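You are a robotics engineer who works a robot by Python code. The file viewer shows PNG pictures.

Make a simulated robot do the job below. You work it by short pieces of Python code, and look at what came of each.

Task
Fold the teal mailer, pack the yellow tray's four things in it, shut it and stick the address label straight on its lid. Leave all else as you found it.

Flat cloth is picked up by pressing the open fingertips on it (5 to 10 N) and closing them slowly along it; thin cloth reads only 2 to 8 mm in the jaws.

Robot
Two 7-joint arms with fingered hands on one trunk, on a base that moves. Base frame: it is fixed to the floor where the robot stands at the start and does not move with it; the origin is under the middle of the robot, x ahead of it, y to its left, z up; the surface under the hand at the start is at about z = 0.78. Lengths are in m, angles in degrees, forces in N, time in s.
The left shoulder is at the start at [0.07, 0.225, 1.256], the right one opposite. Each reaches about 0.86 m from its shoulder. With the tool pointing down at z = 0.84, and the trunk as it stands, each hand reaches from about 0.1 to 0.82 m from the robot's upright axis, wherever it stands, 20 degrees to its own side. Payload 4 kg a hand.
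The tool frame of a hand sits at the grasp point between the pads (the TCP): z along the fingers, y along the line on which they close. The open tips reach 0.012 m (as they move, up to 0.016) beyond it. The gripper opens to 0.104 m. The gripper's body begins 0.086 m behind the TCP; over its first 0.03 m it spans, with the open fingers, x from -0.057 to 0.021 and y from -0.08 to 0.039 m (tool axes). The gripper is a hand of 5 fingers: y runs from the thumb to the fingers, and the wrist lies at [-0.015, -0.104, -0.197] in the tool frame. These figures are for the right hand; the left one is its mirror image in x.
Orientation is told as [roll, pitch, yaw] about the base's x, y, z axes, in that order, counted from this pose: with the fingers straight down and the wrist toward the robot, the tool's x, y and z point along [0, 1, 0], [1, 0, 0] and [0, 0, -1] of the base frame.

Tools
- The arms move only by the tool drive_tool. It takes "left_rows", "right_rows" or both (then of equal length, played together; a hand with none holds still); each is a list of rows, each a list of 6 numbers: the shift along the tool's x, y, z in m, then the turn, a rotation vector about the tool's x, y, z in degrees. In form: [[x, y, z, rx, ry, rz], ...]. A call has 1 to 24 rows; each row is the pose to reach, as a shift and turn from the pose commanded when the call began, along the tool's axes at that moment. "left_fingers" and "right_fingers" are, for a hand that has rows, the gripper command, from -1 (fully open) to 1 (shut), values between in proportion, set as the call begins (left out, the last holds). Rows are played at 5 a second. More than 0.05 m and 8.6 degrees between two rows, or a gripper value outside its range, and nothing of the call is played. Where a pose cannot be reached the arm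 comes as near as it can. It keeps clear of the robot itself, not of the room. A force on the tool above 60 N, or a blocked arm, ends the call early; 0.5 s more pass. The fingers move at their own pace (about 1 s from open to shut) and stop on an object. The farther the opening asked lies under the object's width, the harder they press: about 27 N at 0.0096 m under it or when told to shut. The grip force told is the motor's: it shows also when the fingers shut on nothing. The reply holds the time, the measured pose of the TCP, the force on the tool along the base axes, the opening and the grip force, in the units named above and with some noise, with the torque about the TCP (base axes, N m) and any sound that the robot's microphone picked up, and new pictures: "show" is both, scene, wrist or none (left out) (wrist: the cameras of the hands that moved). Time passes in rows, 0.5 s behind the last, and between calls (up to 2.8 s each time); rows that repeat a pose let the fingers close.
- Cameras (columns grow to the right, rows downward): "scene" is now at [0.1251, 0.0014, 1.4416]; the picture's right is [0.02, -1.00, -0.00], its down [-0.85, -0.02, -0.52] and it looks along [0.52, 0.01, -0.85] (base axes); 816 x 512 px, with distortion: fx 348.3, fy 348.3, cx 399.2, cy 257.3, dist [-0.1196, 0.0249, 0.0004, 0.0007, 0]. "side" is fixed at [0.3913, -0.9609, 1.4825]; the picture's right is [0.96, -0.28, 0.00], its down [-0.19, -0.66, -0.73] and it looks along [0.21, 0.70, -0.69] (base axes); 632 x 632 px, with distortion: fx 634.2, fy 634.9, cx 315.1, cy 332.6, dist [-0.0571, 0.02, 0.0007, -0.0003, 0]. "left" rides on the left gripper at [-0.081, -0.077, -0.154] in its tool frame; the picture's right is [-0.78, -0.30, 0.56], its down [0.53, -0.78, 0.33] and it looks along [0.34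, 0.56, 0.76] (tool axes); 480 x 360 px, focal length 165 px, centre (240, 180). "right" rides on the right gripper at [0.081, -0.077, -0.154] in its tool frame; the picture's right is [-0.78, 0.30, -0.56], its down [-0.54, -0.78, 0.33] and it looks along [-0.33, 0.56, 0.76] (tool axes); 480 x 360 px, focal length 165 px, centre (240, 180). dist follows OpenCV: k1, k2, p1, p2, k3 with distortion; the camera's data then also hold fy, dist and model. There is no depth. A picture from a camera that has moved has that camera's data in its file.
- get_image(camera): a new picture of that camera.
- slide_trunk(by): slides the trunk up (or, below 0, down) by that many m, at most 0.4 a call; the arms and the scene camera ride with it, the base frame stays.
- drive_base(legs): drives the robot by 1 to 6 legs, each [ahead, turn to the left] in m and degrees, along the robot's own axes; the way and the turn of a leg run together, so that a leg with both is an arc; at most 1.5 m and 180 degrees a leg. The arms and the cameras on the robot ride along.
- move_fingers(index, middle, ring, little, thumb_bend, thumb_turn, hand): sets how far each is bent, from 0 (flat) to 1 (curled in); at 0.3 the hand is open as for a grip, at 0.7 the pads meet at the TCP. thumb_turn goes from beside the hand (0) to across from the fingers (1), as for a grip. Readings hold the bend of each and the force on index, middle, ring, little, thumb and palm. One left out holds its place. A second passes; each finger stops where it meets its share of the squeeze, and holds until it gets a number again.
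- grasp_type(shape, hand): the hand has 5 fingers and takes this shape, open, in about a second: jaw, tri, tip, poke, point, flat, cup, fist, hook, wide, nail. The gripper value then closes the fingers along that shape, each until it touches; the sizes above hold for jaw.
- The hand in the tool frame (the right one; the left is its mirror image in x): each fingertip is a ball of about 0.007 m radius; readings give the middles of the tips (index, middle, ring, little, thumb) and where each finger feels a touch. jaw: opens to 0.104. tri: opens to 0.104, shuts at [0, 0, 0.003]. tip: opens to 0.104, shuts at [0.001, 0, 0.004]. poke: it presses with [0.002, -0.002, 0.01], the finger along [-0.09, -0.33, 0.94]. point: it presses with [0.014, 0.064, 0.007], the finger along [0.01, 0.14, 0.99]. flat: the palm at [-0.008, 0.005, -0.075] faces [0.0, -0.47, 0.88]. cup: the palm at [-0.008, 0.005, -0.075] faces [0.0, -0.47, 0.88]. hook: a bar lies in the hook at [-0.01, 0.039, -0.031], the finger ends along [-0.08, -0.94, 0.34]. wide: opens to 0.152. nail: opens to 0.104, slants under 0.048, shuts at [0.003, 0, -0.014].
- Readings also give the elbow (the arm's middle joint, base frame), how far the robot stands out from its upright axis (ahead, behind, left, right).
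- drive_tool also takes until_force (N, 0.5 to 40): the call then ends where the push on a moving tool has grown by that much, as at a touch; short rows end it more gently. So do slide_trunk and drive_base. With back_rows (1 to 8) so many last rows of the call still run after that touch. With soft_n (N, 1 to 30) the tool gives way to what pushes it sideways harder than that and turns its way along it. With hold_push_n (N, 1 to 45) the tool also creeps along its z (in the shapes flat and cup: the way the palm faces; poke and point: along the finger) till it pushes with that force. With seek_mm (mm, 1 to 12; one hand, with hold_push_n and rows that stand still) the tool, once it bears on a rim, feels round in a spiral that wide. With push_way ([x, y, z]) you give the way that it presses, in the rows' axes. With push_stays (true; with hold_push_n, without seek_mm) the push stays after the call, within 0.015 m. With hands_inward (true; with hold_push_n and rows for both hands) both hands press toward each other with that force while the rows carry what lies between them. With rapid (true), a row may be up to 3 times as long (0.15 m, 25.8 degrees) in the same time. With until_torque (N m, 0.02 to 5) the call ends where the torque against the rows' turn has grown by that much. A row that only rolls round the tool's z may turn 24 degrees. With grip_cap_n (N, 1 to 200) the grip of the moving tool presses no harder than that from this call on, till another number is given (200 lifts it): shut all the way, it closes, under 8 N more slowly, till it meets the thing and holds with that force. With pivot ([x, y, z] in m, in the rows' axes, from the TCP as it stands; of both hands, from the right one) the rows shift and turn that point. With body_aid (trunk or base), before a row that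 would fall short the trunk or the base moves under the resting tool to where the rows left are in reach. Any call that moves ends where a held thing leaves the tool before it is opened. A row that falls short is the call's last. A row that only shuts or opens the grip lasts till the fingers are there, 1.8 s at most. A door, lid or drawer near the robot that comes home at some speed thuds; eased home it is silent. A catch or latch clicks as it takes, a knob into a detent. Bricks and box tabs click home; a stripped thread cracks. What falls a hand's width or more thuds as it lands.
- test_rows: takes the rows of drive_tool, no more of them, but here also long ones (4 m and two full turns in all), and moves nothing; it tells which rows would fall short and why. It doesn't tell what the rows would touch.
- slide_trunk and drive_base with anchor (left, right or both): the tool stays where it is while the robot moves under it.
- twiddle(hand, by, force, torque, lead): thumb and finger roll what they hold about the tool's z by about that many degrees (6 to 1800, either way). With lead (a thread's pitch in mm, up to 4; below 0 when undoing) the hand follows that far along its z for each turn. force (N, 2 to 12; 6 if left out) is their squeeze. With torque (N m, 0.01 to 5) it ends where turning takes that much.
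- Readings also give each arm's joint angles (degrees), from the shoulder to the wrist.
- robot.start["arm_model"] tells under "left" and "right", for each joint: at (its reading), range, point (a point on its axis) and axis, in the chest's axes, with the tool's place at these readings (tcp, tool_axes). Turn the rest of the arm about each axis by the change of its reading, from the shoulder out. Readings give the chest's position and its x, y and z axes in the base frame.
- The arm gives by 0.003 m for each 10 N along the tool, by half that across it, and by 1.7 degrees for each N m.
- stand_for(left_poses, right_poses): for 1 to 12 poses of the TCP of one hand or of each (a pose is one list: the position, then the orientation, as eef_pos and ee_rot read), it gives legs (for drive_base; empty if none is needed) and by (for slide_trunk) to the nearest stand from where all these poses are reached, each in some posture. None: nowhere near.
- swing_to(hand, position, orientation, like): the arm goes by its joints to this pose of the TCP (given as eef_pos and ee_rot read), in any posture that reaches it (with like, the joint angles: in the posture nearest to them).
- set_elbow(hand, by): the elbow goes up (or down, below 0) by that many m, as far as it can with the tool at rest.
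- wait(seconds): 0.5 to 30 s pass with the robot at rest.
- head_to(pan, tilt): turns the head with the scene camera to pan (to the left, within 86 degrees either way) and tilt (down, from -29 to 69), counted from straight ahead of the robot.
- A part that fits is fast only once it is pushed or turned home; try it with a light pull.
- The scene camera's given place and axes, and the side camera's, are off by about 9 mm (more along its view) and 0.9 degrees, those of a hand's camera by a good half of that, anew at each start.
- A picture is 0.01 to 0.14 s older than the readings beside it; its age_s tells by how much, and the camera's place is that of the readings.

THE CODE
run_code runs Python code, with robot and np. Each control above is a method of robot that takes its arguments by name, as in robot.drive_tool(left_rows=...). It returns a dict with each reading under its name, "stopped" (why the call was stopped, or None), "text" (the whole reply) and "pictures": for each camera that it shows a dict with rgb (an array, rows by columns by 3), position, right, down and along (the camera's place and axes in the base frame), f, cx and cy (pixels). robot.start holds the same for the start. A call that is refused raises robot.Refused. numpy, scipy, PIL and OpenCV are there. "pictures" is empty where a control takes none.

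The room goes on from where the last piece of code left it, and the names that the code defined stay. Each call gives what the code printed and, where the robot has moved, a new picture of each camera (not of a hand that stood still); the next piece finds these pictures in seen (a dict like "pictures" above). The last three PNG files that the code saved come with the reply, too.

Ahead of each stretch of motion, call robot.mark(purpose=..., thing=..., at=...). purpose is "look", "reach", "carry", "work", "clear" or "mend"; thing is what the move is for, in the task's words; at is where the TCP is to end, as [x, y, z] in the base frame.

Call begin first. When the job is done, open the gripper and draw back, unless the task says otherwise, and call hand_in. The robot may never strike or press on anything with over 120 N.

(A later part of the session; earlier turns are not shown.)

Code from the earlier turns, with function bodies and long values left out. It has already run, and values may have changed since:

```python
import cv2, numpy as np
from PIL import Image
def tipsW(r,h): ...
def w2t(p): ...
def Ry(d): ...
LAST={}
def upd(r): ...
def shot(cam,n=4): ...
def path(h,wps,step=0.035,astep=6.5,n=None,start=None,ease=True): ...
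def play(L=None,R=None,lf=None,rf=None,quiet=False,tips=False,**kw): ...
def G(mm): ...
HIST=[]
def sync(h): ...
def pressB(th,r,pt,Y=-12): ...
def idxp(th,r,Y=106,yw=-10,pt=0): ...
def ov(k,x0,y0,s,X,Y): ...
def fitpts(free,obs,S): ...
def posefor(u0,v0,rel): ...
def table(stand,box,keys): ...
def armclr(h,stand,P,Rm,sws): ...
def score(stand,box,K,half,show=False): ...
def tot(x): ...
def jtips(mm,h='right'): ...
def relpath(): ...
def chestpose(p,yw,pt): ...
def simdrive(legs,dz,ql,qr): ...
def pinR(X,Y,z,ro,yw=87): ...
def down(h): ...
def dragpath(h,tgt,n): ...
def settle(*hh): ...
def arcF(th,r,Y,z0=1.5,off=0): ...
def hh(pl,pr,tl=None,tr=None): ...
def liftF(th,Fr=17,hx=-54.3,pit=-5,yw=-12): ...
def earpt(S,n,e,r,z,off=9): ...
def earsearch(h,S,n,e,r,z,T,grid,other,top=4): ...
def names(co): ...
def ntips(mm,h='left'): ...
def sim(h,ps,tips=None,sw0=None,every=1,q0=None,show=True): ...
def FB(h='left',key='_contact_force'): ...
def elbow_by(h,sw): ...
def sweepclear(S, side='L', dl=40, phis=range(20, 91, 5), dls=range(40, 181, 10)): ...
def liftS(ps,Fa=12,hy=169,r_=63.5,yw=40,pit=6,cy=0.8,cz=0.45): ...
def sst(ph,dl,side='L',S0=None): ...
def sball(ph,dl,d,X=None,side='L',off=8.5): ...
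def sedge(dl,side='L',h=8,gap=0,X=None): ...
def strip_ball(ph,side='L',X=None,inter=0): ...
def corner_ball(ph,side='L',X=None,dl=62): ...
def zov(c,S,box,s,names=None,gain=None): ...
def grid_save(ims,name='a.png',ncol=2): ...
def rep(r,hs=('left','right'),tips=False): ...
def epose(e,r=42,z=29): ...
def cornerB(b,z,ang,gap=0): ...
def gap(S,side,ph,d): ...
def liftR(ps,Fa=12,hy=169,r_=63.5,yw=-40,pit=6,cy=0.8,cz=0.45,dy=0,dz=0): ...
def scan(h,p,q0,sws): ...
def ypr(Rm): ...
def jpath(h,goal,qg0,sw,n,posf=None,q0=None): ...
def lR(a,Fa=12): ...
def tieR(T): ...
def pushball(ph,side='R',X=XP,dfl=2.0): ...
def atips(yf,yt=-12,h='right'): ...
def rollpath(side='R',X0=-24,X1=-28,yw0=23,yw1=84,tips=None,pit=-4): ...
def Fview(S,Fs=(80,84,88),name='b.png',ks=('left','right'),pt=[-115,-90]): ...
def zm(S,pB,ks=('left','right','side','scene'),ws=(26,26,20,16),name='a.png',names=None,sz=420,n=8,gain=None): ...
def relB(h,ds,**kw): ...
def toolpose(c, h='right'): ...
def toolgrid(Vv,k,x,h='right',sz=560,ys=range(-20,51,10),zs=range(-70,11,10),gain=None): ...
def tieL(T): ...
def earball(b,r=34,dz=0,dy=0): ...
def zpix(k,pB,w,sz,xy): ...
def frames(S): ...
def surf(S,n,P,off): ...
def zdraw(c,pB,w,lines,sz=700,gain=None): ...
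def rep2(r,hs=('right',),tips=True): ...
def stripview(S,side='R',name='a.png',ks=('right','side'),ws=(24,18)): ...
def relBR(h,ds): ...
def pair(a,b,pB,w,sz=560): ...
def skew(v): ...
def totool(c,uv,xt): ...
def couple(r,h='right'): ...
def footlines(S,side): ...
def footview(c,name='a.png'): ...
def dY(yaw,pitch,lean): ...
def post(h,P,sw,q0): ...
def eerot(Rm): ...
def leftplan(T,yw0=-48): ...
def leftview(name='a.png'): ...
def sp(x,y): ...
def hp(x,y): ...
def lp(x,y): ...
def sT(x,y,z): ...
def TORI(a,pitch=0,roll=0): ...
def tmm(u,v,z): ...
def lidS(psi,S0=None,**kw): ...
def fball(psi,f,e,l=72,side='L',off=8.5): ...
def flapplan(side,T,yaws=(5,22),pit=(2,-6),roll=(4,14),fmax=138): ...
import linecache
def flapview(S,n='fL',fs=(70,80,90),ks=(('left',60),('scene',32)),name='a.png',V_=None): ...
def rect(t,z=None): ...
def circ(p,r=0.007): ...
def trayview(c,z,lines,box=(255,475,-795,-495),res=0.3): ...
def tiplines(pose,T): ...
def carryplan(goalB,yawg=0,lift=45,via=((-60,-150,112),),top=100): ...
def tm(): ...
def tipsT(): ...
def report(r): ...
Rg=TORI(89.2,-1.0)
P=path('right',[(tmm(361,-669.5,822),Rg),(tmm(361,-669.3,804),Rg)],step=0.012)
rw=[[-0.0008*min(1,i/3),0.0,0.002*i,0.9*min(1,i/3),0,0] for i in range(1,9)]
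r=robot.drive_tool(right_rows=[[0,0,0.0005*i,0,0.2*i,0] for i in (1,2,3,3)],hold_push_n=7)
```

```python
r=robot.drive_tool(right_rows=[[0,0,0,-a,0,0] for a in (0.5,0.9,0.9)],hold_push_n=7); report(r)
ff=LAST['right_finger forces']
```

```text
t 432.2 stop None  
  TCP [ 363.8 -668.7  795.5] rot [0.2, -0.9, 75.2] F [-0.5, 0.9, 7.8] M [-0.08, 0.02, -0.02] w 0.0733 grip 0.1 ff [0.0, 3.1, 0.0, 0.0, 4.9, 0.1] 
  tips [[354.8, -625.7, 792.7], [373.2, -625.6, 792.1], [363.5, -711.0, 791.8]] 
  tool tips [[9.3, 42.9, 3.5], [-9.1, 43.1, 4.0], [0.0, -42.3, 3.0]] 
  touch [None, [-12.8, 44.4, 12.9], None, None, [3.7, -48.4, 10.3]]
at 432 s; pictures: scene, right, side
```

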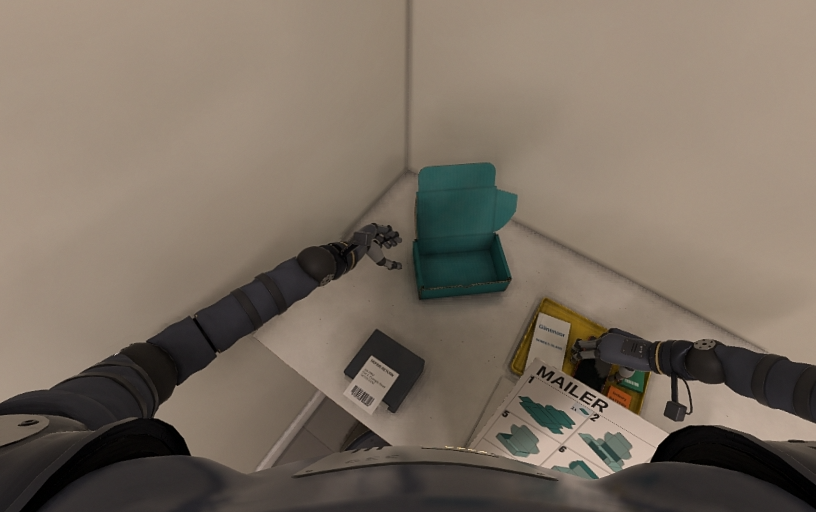

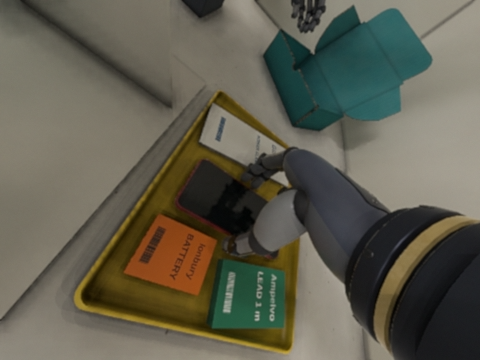

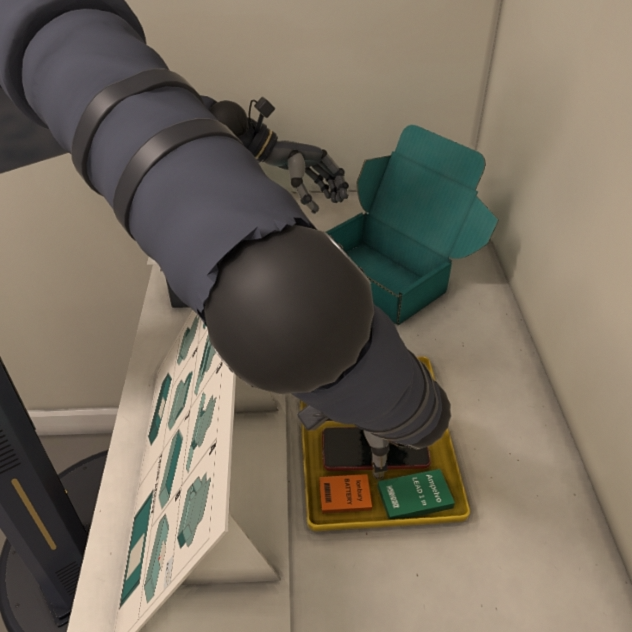

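```python
r=robot.drive_tool(right_rows=[[0,0,0,0,0,0]]*2,right_fingers=1.0,grip_cap_n=6,hold_push_n=5); report(r)
```

```text
t 433.1 stop None  
  TCP [ 361.9 -669.4  795.3] rot [0.5, -0.7, 75.0] F [-0.2, -0.2, 5.1] M [0.01, -0.04, -0.01] w 0.0662 grip 5.0 ff [0.0, 3.9, 0.0, 0.0, 3.4, 0.1] 
  tips [[353.1, -629.1, 791.6], [371.0, -631.2, 792.2], [361.4, -710.6, 792.3]] 
  tool tips [[9.1, 40.2, 4.3], [-8.8, 38.3, 3.5], [0.0, -41.2, 2.5]] 
  touch [None, [-10.6, 36.9, 10.8], None, None, [3.2, -42.7, 8.2]]
at 433 s; pictures: scene, right, side
```

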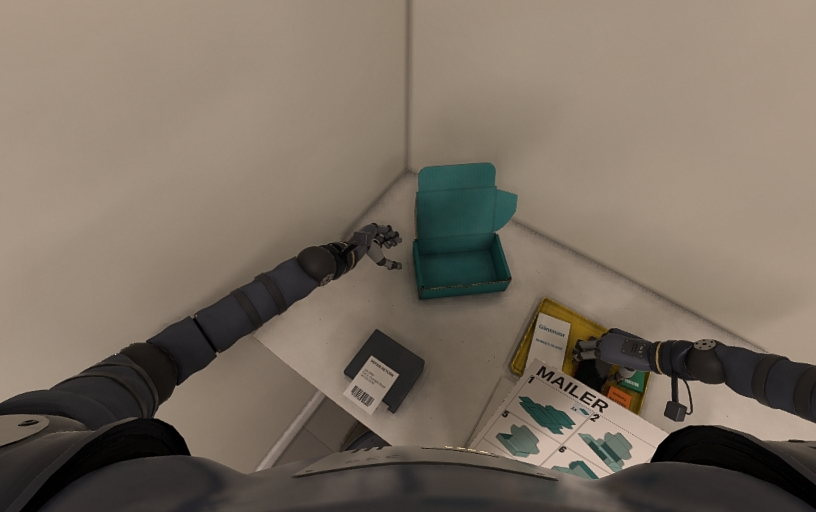

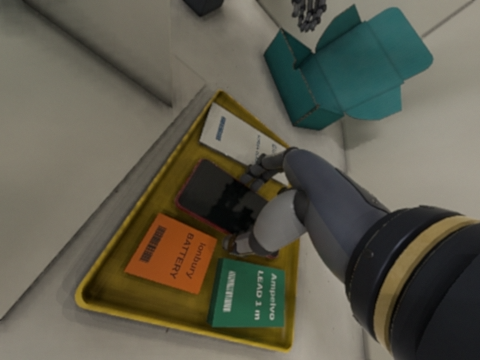

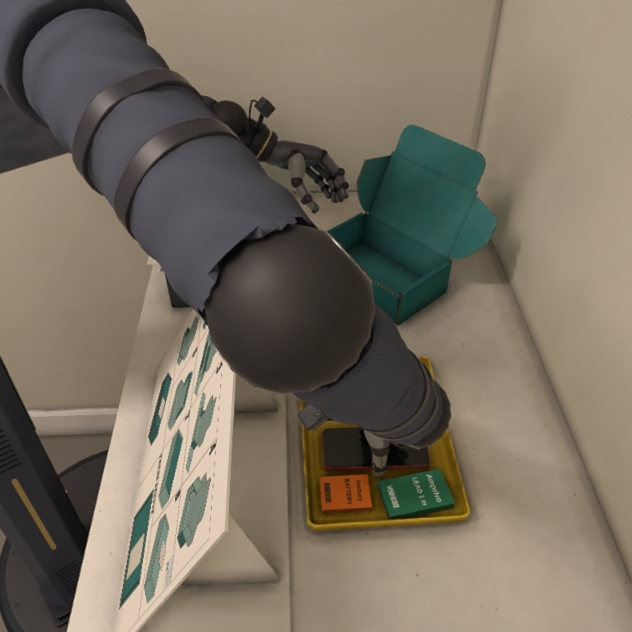

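```python
r=robot.wait(seconds=0.5); report(r)
```

```text
t 433.6 stop None  
  TCP [ 361.8 -670.   795. ] rot [0.5, -0.4, 74.9] F [-0.2, -0.1, 4.8] M [-0.13, 0.06, -0.02] w 0.064 grip 5.7 ff [2.0, 3.9, 0.0, 0.0, 7.6, 0.1] 
  tips [[353.2, -631.5, 790.8], [370.5, -631.6, 791.5], [361.5, -711.6, 791.6]] 
  tool tips [[9.0, 38.3, 4.5], [-8.3, 38.5, 3.7], [-0.3, -41.6, 3.1]] 
  touch [[8.8, 32.4, 4.4], [-11.1, 35.1, 6.6], None, None, [2.4, -41.2, 7.2]]
at 434 s; pictures: scene, side
```

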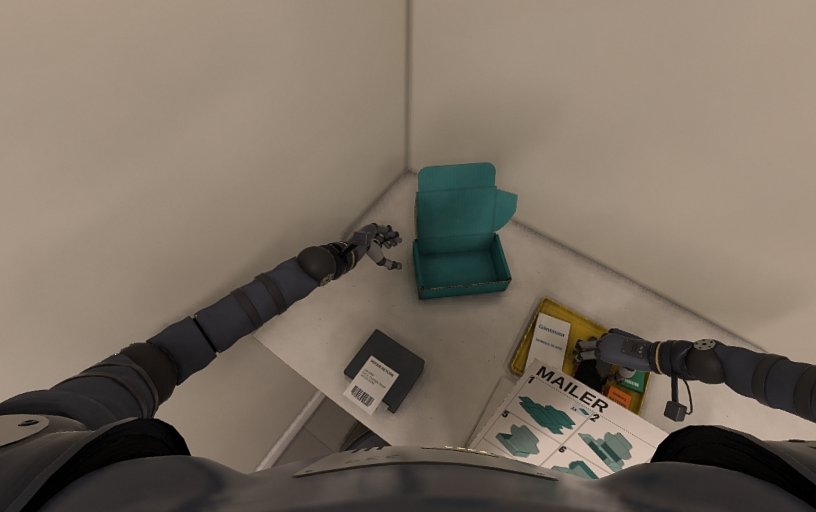

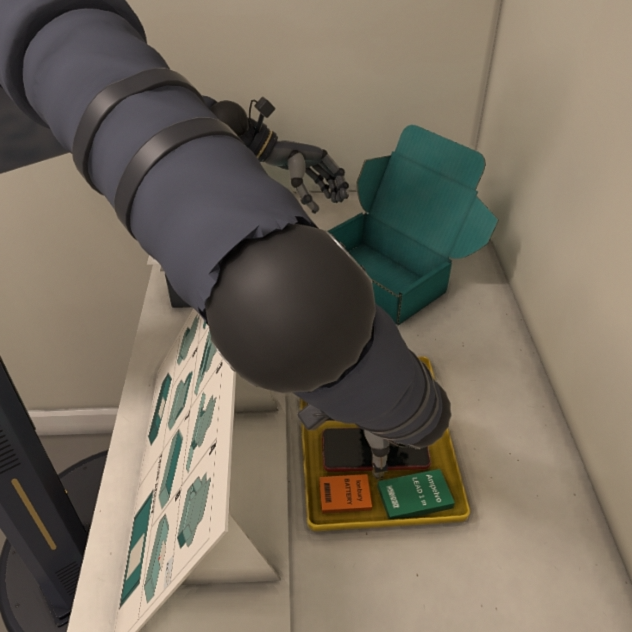

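```python
r=robot.drive_tool(right_rows=[[0,0,-z/1000,0,0,0] for z in (2,4.5,7.5,10.5,13)]); report(r)
cR=shot('right',4); cS=shot('side',4)
Image.fromarray(np.hstack([zov(cR,None,(160,130,320,290),4.5,gain=2.2),zov(cS,None,(300,380,460,540),4.5,gain=1.6)])).save('a.png')
```

```text
t 435.4 stop stopped in row 5 (right hand): the held thing left the tool; the commanded pose is now the measured one  
  TCP [ 362.5 -671.5  809. ] rot [0.4, -0.7, 75.0] F [0.3, 0.3, 0.7] M [0.0, 0.01, -0.02] w 0.0398 grip 0.1 ff [0.0, 0.1, 0.1, 0.0, 0.0, 0.0] 
  tips [[355.3, -643.5, 805.3], [372.0, -643.5, 805.4], [362.3, -699.0, 805.9]] 
  tool tips [[7.5, 27.9, 4.1], [-9.2, 28.1, 3.9], [-0.1, -27.5, 2.8]] 
  touch []
at 436 s; pictures: scene, right, side, a.png
```

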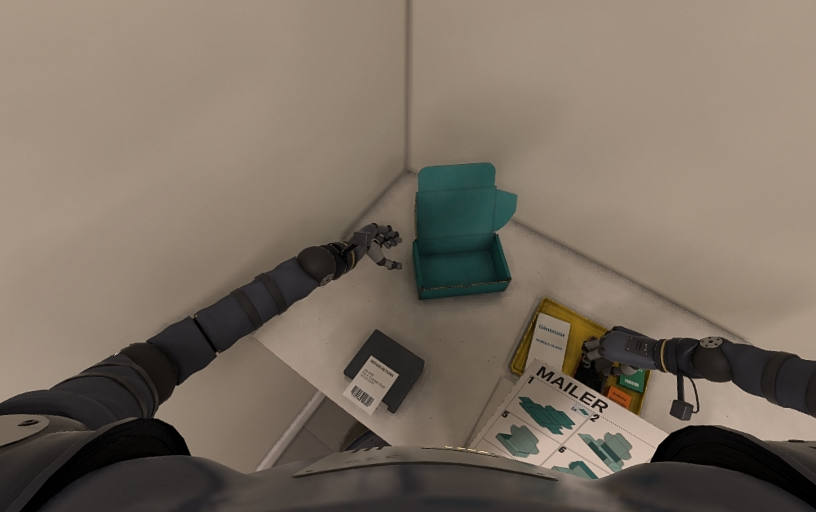

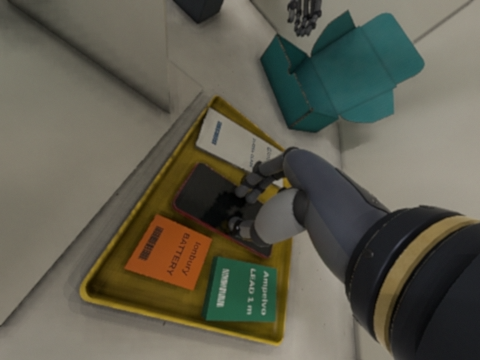

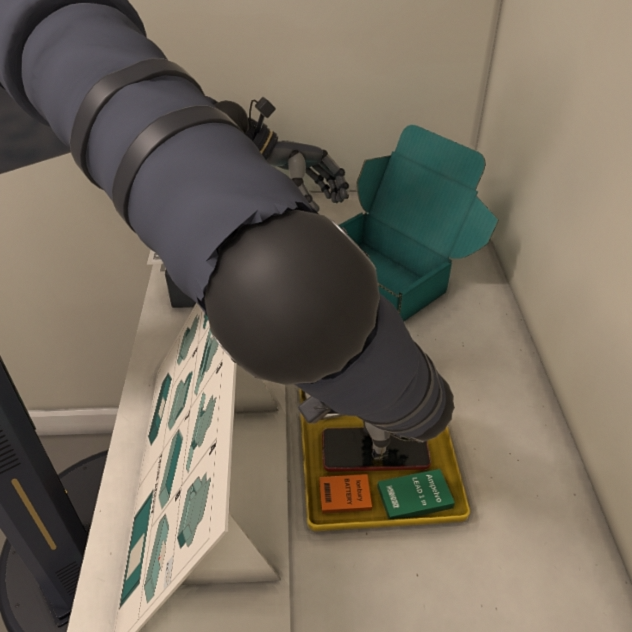

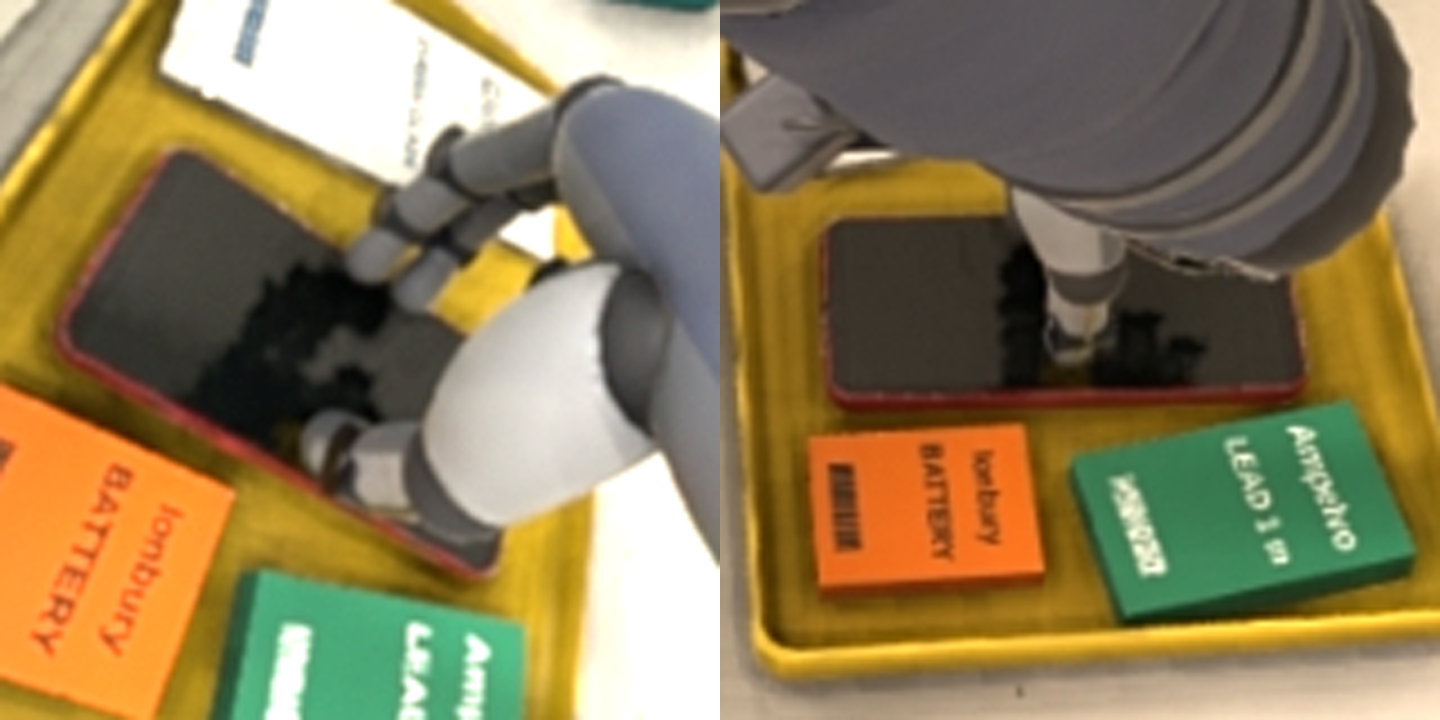

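```python
import re
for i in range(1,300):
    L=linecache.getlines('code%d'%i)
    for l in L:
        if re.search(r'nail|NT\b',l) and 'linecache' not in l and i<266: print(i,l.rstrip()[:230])
print(len(HIST))
print(robot.start.keys())
```

```text
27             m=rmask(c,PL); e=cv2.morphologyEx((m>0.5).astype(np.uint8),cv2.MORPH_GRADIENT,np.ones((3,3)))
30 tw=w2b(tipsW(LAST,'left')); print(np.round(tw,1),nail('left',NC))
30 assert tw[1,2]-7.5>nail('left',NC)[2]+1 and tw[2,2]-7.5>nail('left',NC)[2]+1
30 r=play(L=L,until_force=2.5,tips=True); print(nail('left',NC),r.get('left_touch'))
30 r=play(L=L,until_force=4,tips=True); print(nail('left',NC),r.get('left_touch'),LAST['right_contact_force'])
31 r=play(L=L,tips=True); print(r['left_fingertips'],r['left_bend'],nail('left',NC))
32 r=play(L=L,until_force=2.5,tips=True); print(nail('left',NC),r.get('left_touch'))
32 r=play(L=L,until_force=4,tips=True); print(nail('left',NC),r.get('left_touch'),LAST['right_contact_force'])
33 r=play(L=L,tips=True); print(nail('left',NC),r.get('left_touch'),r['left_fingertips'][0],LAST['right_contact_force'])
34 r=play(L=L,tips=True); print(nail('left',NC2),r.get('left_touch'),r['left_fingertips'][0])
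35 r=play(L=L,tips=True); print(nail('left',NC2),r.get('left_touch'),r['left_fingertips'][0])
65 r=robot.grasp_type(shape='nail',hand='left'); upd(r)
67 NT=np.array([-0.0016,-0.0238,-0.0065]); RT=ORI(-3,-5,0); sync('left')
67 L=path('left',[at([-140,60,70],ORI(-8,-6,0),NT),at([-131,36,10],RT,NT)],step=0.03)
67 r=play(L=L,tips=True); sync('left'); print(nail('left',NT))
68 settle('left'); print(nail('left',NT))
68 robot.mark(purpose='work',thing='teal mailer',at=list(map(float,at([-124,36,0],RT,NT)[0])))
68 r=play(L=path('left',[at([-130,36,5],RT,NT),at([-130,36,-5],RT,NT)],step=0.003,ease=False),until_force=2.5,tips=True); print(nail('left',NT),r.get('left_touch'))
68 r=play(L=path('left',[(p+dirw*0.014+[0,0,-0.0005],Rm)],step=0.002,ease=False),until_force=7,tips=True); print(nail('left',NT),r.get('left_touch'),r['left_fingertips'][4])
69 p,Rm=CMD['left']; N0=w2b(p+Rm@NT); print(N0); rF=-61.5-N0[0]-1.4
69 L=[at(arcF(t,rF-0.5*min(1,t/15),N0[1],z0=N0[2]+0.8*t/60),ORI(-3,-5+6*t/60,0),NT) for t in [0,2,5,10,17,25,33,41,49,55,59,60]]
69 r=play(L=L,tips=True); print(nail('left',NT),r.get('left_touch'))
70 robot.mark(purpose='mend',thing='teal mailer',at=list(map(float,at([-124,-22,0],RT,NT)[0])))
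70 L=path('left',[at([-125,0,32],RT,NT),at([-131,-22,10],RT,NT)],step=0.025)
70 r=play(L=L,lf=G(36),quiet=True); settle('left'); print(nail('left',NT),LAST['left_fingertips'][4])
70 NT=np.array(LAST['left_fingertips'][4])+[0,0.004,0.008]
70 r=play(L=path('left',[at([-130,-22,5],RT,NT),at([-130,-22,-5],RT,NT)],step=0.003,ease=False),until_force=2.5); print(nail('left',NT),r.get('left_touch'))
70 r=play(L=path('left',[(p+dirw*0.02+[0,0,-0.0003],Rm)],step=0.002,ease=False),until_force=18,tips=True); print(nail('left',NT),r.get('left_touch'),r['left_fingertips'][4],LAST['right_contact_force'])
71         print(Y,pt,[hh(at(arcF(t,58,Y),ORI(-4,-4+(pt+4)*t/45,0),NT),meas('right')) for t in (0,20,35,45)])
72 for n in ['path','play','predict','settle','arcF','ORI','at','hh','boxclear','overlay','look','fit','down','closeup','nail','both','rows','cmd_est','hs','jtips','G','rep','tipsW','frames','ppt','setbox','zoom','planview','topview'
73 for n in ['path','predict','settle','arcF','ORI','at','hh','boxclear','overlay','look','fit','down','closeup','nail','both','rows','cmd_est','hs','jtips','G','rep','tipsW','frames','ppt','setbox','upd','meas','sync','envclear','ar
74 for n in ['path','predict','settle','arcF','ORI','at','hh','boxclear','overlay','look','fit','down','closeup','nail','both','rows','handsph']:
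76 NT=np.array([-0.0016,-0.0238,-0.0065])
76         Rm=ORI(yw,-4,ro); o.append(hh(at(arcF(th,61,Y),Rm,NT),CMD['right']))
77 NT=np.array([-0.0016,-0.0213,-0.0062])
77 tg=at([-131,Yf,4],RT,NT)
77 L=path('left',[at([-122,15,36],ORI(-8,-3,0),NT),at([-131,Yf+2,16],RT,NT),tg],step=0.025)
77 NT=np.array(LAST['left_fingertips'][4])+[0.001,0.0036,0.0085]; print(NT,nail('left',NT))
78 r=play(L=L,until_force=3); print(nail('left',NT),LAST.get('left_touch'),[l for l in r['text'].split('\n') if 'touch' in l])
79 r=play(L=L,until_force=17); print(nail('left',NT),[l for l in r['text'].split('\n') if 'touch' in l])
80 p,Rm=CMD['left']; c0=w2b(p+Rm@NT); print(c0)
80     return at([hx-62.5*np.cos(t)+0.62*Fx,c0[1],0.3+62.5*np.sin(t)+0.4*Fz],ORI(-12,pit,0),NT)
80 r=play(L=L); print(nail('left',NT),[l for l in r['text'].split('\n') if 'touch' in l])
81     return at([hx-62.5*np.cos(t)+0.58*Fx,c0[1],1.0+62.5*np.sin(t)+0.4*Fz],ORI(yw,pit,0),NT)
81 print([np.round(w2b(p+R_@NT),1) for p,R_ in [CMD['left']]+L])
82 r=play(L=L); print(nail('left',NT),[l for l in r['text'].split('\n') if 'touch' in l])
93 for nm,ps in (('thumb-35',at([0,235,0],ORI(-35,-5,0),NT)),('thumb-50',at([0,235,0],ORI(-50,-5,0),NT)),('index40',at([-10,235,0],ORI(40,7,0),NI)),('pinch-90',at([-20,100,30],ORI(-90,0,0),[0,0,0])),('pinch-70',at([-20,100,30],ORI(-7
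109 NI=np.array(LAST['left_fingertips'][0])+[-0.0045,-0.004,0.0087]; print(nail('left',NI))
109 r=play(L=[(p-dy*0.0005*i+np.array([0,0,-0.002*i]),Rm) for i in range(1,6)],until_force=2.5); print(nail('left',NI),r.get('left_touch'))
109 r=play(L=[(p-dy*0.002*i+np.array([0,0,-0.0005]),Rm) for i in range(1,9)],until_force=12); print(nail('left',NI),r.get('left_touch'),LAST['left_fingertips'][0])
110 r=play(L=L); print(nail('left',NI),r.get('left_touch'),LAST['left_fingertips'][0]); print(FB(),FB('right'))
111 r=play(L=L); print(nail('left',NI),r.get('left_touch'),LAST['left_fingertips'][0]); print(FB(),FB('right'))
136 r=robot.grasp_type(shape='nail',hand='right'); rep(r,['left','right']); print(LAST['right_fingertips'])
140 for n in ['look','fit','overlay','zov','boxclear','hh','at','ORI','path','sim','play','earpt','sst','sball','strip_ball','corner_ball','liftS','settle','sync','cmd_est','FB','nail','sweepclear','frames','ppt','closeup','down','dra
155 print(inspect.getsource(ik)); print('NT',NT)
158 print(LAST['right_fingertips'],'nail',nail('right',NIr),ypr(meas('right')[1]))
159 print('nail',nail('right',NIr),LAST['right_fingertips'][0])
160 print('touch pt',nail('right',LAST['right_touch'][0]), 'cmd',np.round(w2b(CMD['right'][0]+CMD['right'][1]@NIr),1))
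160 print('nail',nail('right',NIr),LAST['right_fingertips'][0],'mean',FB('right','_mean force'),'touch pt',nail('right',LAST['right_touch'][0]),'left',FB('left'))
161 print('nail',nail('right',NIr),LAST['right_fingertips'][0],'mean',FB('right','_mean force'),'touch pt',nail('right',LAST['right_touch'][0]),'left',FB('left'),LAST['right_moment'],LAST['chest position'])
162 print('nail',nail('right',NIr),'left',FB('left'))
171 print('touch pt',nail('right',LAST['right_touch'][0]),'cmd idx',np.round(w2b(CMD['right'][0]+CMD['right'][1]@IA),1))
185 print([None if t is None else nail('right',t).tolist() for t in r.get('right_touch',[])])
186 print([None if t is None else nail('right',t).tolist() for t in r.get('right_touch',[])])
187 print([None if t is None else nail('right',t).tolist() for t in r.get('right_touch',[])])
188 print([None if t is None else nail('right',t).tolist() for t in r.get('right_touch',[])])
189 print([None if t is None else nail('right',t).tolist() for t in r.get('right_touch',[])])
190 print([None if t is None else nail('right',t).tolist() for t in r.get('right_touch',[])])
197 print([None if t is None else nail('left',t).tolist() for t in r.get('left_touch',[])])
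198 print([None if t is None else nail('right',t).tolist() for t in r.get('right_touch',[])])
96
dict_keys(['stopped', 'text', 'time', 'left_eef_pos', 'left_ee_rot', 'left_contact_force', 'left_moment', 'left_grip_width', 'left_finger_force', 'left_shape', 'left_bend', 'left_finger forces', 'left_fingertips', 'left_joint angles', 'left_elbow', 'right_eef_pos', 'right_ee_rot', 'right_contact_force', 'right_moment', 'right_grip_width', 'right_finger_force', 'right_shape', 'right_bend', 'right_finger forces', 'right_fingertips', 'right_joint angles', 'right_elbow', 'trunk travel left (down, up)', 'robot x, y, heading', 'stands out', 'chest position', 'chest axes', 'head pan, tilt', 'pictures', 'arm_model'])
at 436 s; pictures: none, as the robot has not moved
```

```python
robot.mark(purpose='mend',thing='phone',at=list(map(float,tmm(361.5,-670.3,795))))
sync('right'); print(tm())
rw=[[0.0005,0.0006,0,0,0,0]]+[[0.001,0.0008,0.003*i,0,0,0] for i in range(1,8)]
r=robot.drive_tool(right_rows=rw,right_fingers=G(73),until_force=9.0); report(r)
```

```text
[ 362.5 -671.5  809. ]
t 438.8 stop stopped in row 8 (right hand): the force on the tool changed by as much as was asked; the commanded pose now lies on the row's line, as far along as the tool got  
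  TCP [ 362.5 -671.3  796.3] rot [0.3, -0.5, 75.1] F [0.5, -1.2, 2.5] M [-0.03, -0.04, 0.0] w 0.066 grip 5.8 ff [1.3, 3.5, 0.0, 0.0, 5.5, 0.0] 
  tips [[354.3, -631.3, 792.9], [372.5, -631.4, 791.9], [362.4, -711.4, 793.1]] 
  tool tips [[8.6, 39.9, 3.8], [-9.6, 40.0, 4.7], [-0.2, -40.1, 2.8]] 
  touch [[9.2, 33.8, 4.1], [-9.6, 34.8, 6.6], None, None, [0.7, -37.3, 5.8]]
at 439 s; pictures: scene, right, side
```

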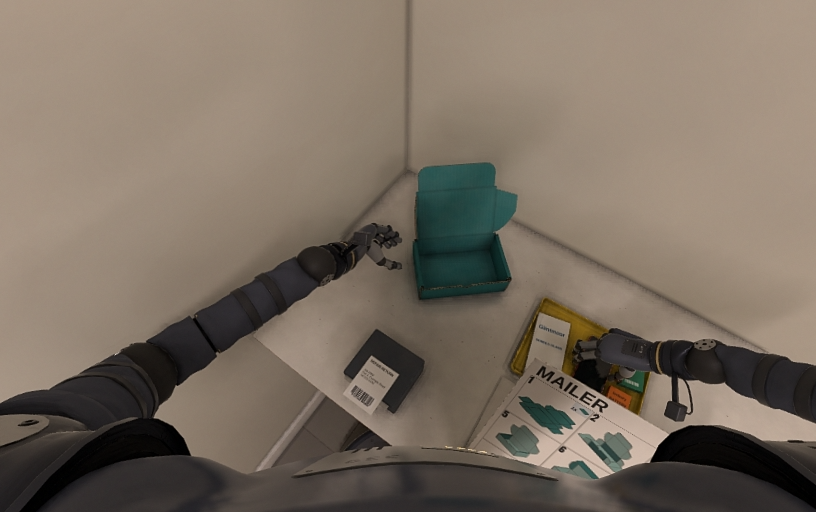

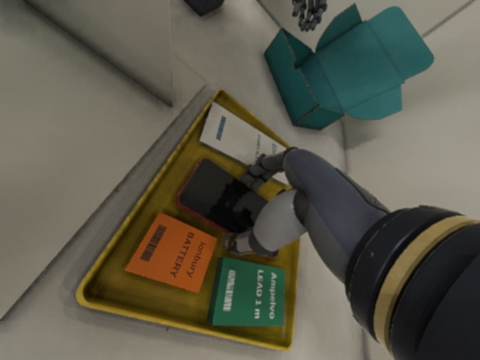

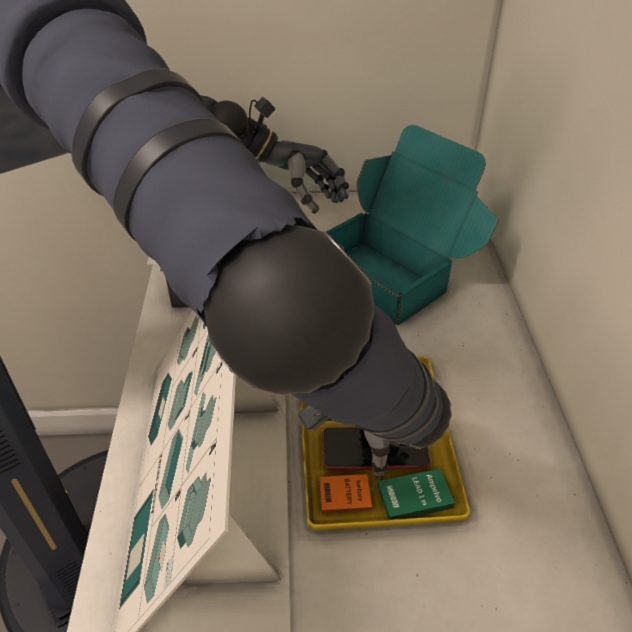

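```python
r=robot.drive_tool(right_rows=[[0,0,0.001,0,0,0],[0,0,0.002,0,0,0],[0,0,0.003,0,0,0]],hold_push_n=13); report(r)
r=robot.drive_tool(right_rows=[[0,0,0,0,0,0]]*3,right_fingers=1.0,grip_cap_n=15,hold_push_n=13); report(r)
```

```text
t 439.6 stop None  
  TCP [ 361.5 -668.6  796.2] rot [0.4, -0.5, 75.0] F [-0.7, 1.7, 15.7] M [-0.24, 0.08, -0.01] w 0.0661 grip 0.6 ff [0.6, 6.1, 0.1, 0.0, 11.6, 0.0] 
  tips [[353.3, -628.6, 792.8], [370.9, -631.1, 792.3], [362.0, -710.8, 792.6]] 
  tool tips [[8.6, 39.9, 3.8], [-9.0, 37.6, 4.2], [-0.9, -42.2, 3.2]] 
  touch [[12.5, 43.4, 12.1], [-11.3, 37.5, 9.5], None, None, [3.0, -44.8, 9.8]]
t 440.7 stop None  
  TCP [ 362.  -670.2  795.1] rot [0.4, -0.5, 75.0] F [-0.3, 0.0, 13.2] M [-0.2, 0.04, -0.02] w 0.0617 grip 15.0 ff [6.5, 10.2, 0.1, 0.0, 20.7, 0.0] 
  tips [[352.8, -633.3, 792.3], [371.0, -633.4, 790.6], [361.5, -709.9, 791.6]] 
  tool tips [[9.5, 36.8, 3.2], [-8.7, 36.9, 4.8], [0.0, -39.7, 3.2]] 
  touch [[9.1, 33.0, 4.8], [-9.9, 34.1, 7.0], None, None, [1.6, -38.6, 6.9]]
at 441 s; pictures: scene, right, side
```

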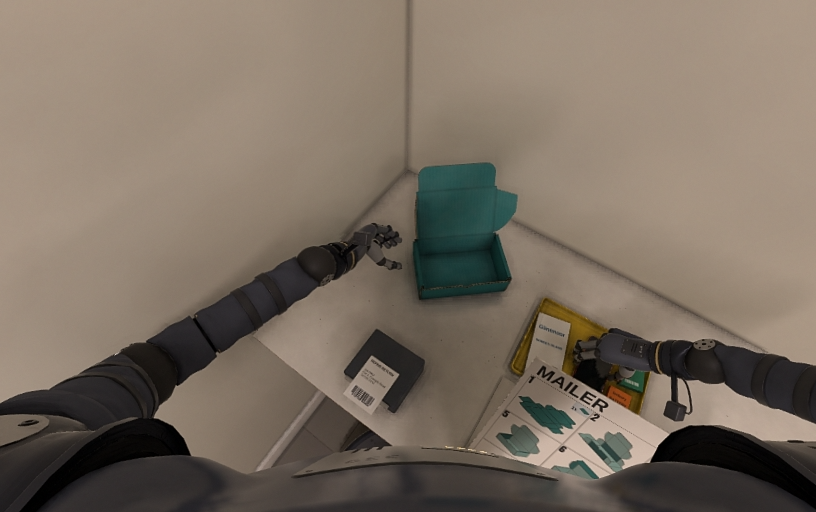

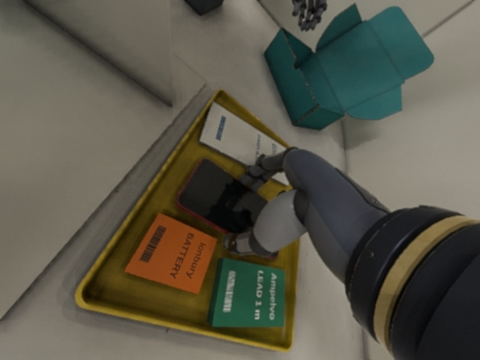

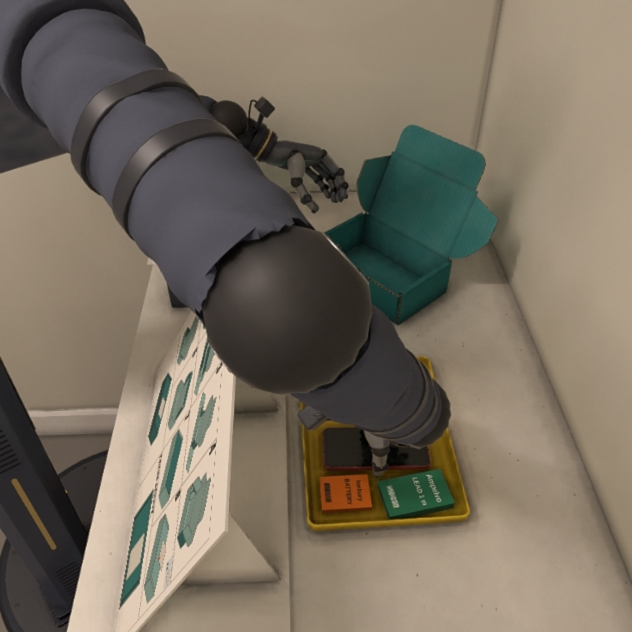

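```python
r=robot.drive_tool(right_rows=[[0,0,-z/1000,0,0,0] for z in (2.5,5,7)]); report(r)
cR=shot('right',4); cS=shot('side',4)
Image.fromarray(np.hstack([zov(cR,None,(160,130,320,290),4.5,gain=2.2),zov(cS,None,(300,380,460,540),4.5,gain=1.6)])).save('a.png')
```

```text
t 441.6 stop None  
  TCP [ 360.9 -669.8  796.3] rot [0.5, -0.6, 75.0] F [-0.7, -1.0, -0.4] M [0.0, -0.02, 0.03] w 0.0611 grip 15.0 ff [6.8, 7.5, 0.1, 0.0, 14.4, 0.0] 
  tips [[352.2, -631.4, 792.5], [369.1, -631.4, 792.7], [360.5, -709.5, 792.7]] 
  tool tips [[9.1, 38.3, 4.3], [-7.8, 38.4, 3.9], [0.0, -39.7, 3.2]] 
  touch [[9.2, 33.2, 4.9], [-8.3, 33.2, 4.0], None, None, [0.0, -35.2, 3.2]]
at 442 s; pictures: scene, side, a.png
```

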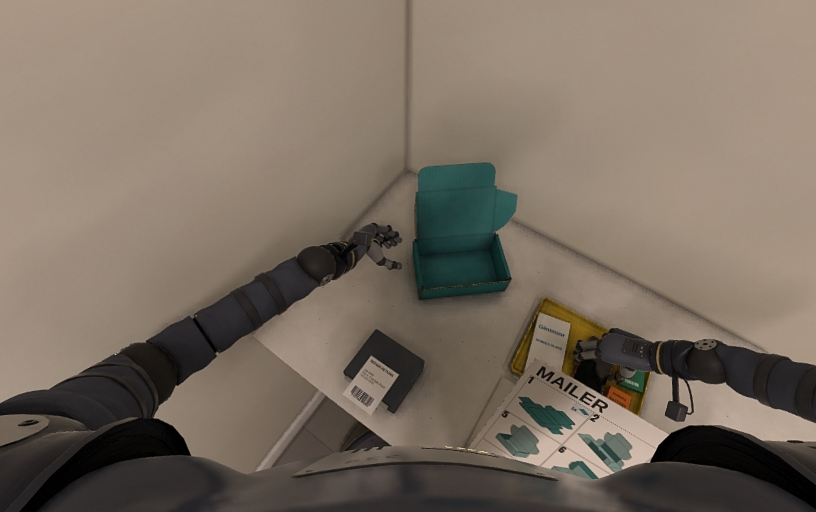

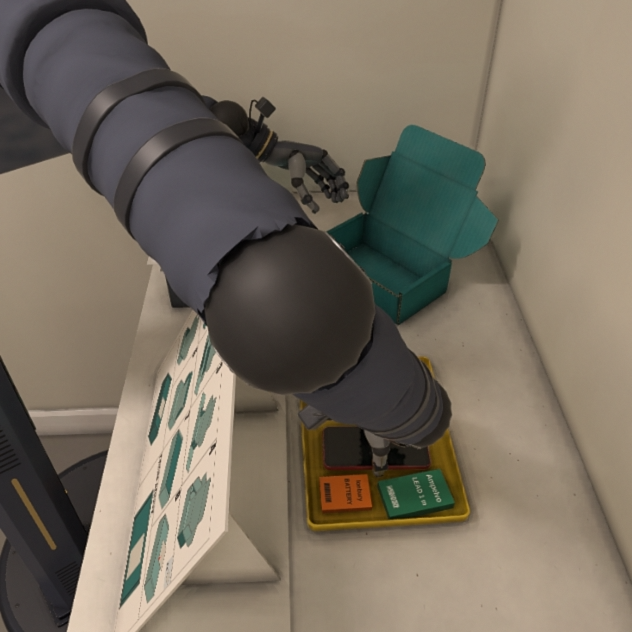

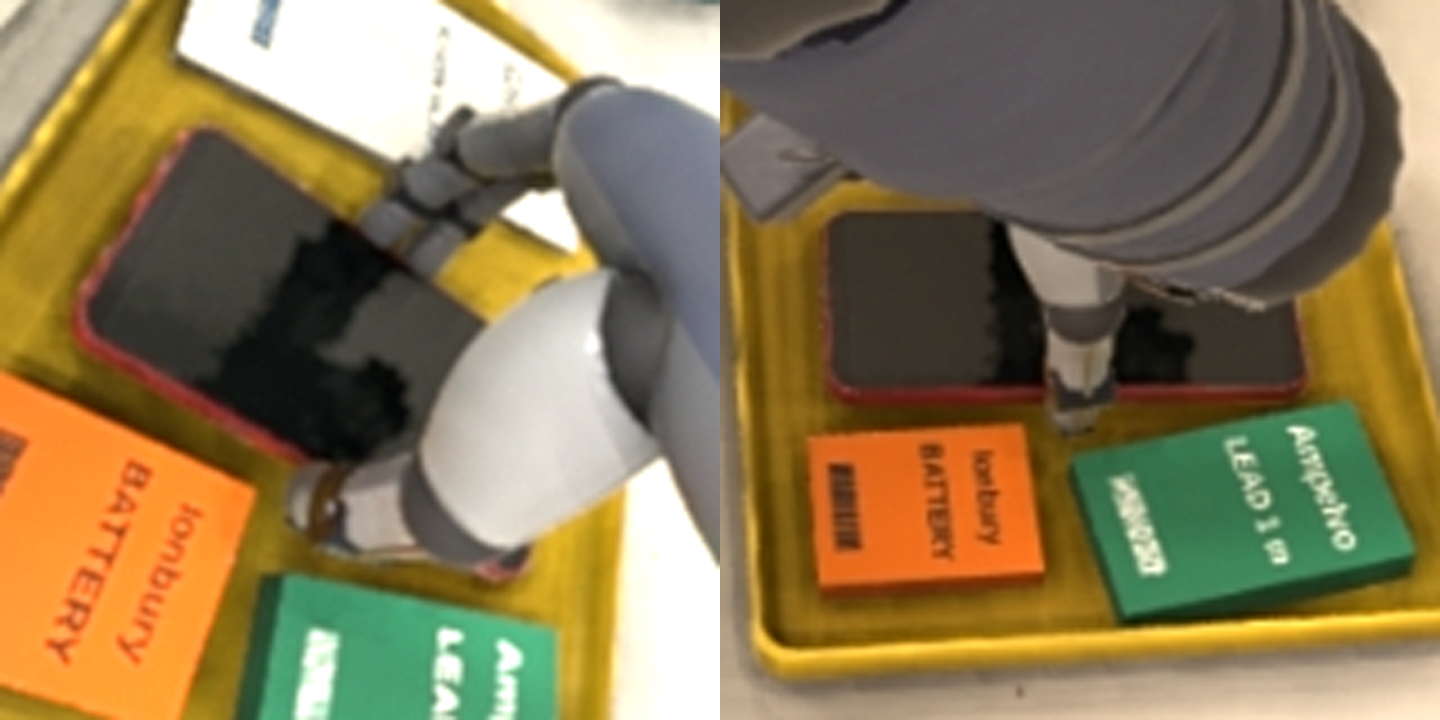

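```python
r=robot.drive_tool(right_rows=[[0,0,-z/1000,0,0,0] for z in (2.5,5)]); report(r)
cR=shot('right',4); cS=shot('side',4)
Image.fromarray(np.hstack([zov(cR,None,(160,130,320,290),4.5,gain=2.2),zov(cS,None,(300,380,460,540),4.5,gain=1.6)])).save('a.png')
```

```text
t 442.5 stop None  
  TCP [ 362.5 -671.3  803.1] rot [0.5, -0.6, 75.0] F [0.4, 0.0, -1.7] M [0.03, 0.0, -0.02] w 0.0609 grip 14.9 ff [7.2, 8.0, 0.1, 0.1, 15.1, 0.2] 
  tips [[354.5, -632.8, 799.4], [371.6, -633.2, 799.4], [360.7, -710.5, 799.8]] 
  tool tips [[8.4, 38.4, 4.2], [-8.7, 38.2, 4.0], [1.4, -39.2, 2.9]] 
  touch [[9.3, 33.9, 4.0], [-9.4, 33.5, 4.2], None, None, [1.4, -35.3, 3.1]]
at 442 s; pictures: scene, right, side, a.png
```

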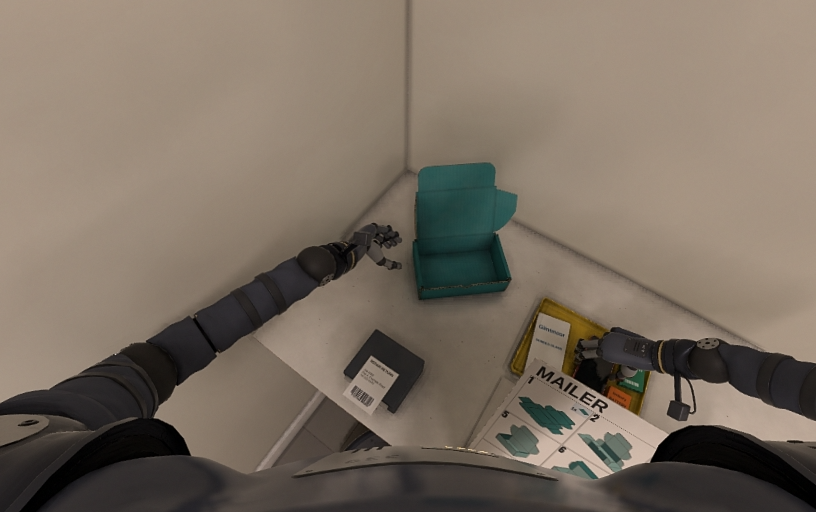

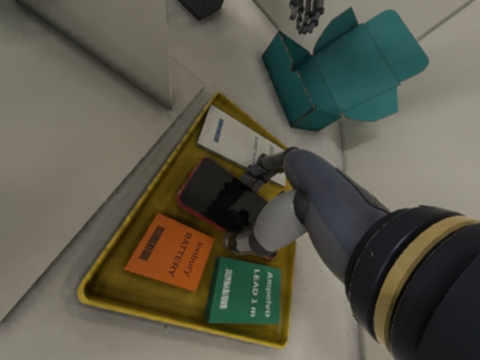

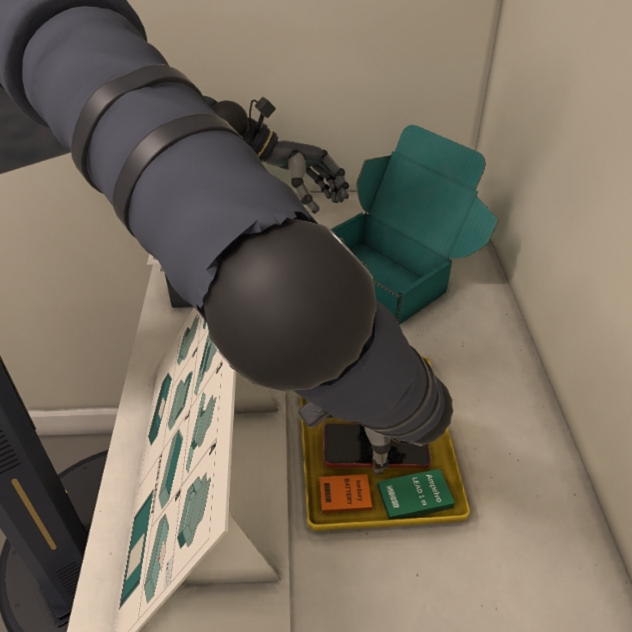

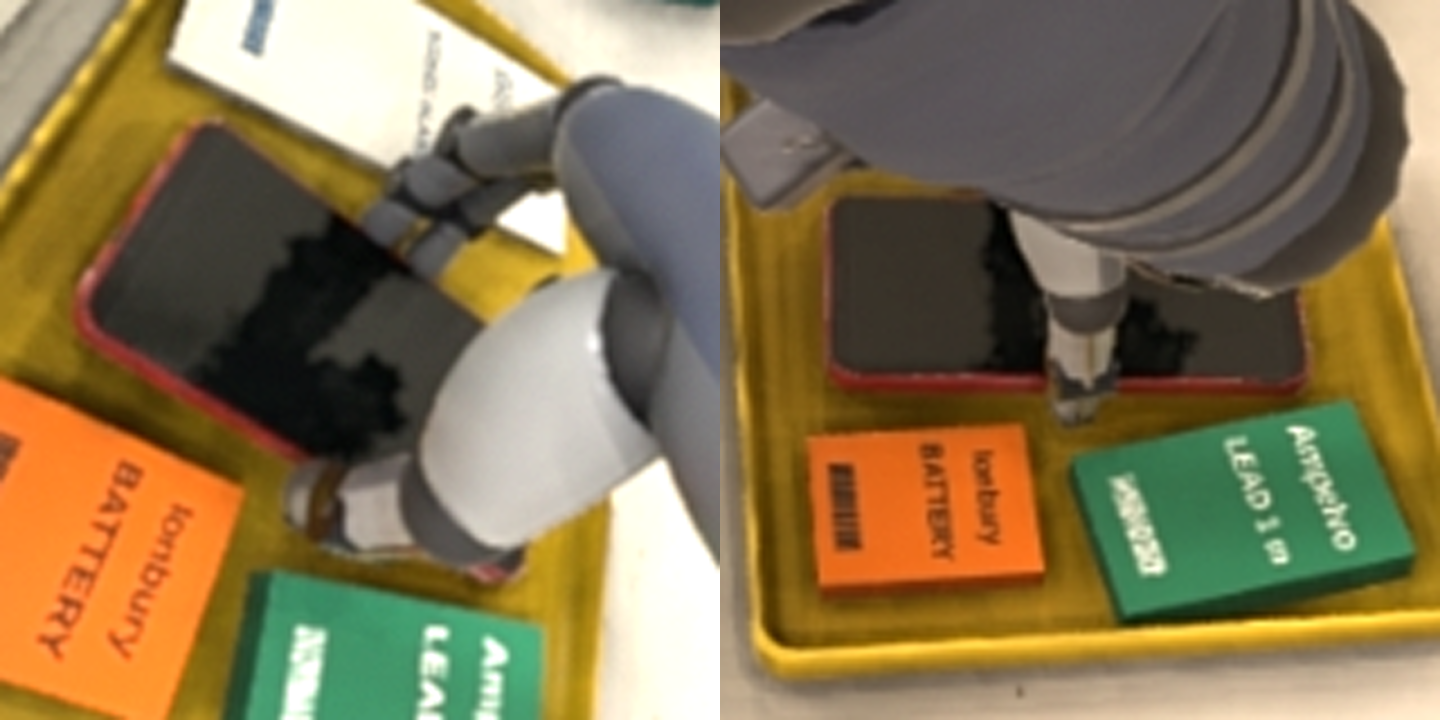

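```python
cA=shot('right',10)
r=robot.wait(seconds=1.5); report(r); print(r.get('right_mean force'))
cB=shot('right',10)
def shiftof(a,b,box):
    x0,y0,x1,y1=box; A=cv2.resize(a['rgb'][y0:y1,x0:x1].astype(np.float32).mean(2),None,fx=4,fy=4,interpolation=cv2.INTER_CUBIC); B=cv2.resize(b['rgb'][y0:y1,x0:x1].astype(np.float32).mean(2),None,fx=4,fy=4,interpolation=cv2.INTER_CUBIC)
    M=np.eye(2,3,dtype=np.float32)
    try: cv2.findTransformECC(A,B,M,cv2.MOTION_TRANSLATION,(3,100,1e-6)); return np.round(M[:,2]/4,2)
    except Exception as e: return None
for nm,bx in (('corner1',(170,188,190,208)),('corner2',(196,150,216,168)),('far',(262,248,280,264)),('mid',(205,215,222,232))): print(nm,shiftof(cA,cB,bx))
Image.fromarray(np.hstack([zov(cA,None,(160,130,320,290),4.5,gain=2.2),zov(cB,None,(160,130,320,290),4.5,gain=2.2)])).save('a.png')
```

```text
t 444.0 stop None  
  TCP [ 362.4 -671.3  802.8] rot [0.5, -0.7, 75.0] F [-0.2, -0.7, -1.0] M [-0.02, 0.01, -0.03] w 0.0618 grip 14.9 ff [6.6, 7.9, 0.0, 0.0, 14.5, 0.1] 
  tips [[354.4, -632.7, 799.1], [371.5, -633.1, 799.2], [361.6, -710.7, 799.1]] 
  tool tips [[8.4, 38.4, 4.2], [-8.7, 38.2, 4.0], [0.4, -39.5, 3.2]] 
  touch [[9.1, 34.3, 4.3], [-9.2, 33.3, 4.4], None, None, [0.2, -35.1, 4.5]]
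[0.03, 0.08, -1.64]
corner1 [0.13 0.96]
corner2 [0.21 0.02]
far [ 0.12 -0.49]
mid [0.94 1.  ]
at 444 s; pictures: scene, side, a.png
```

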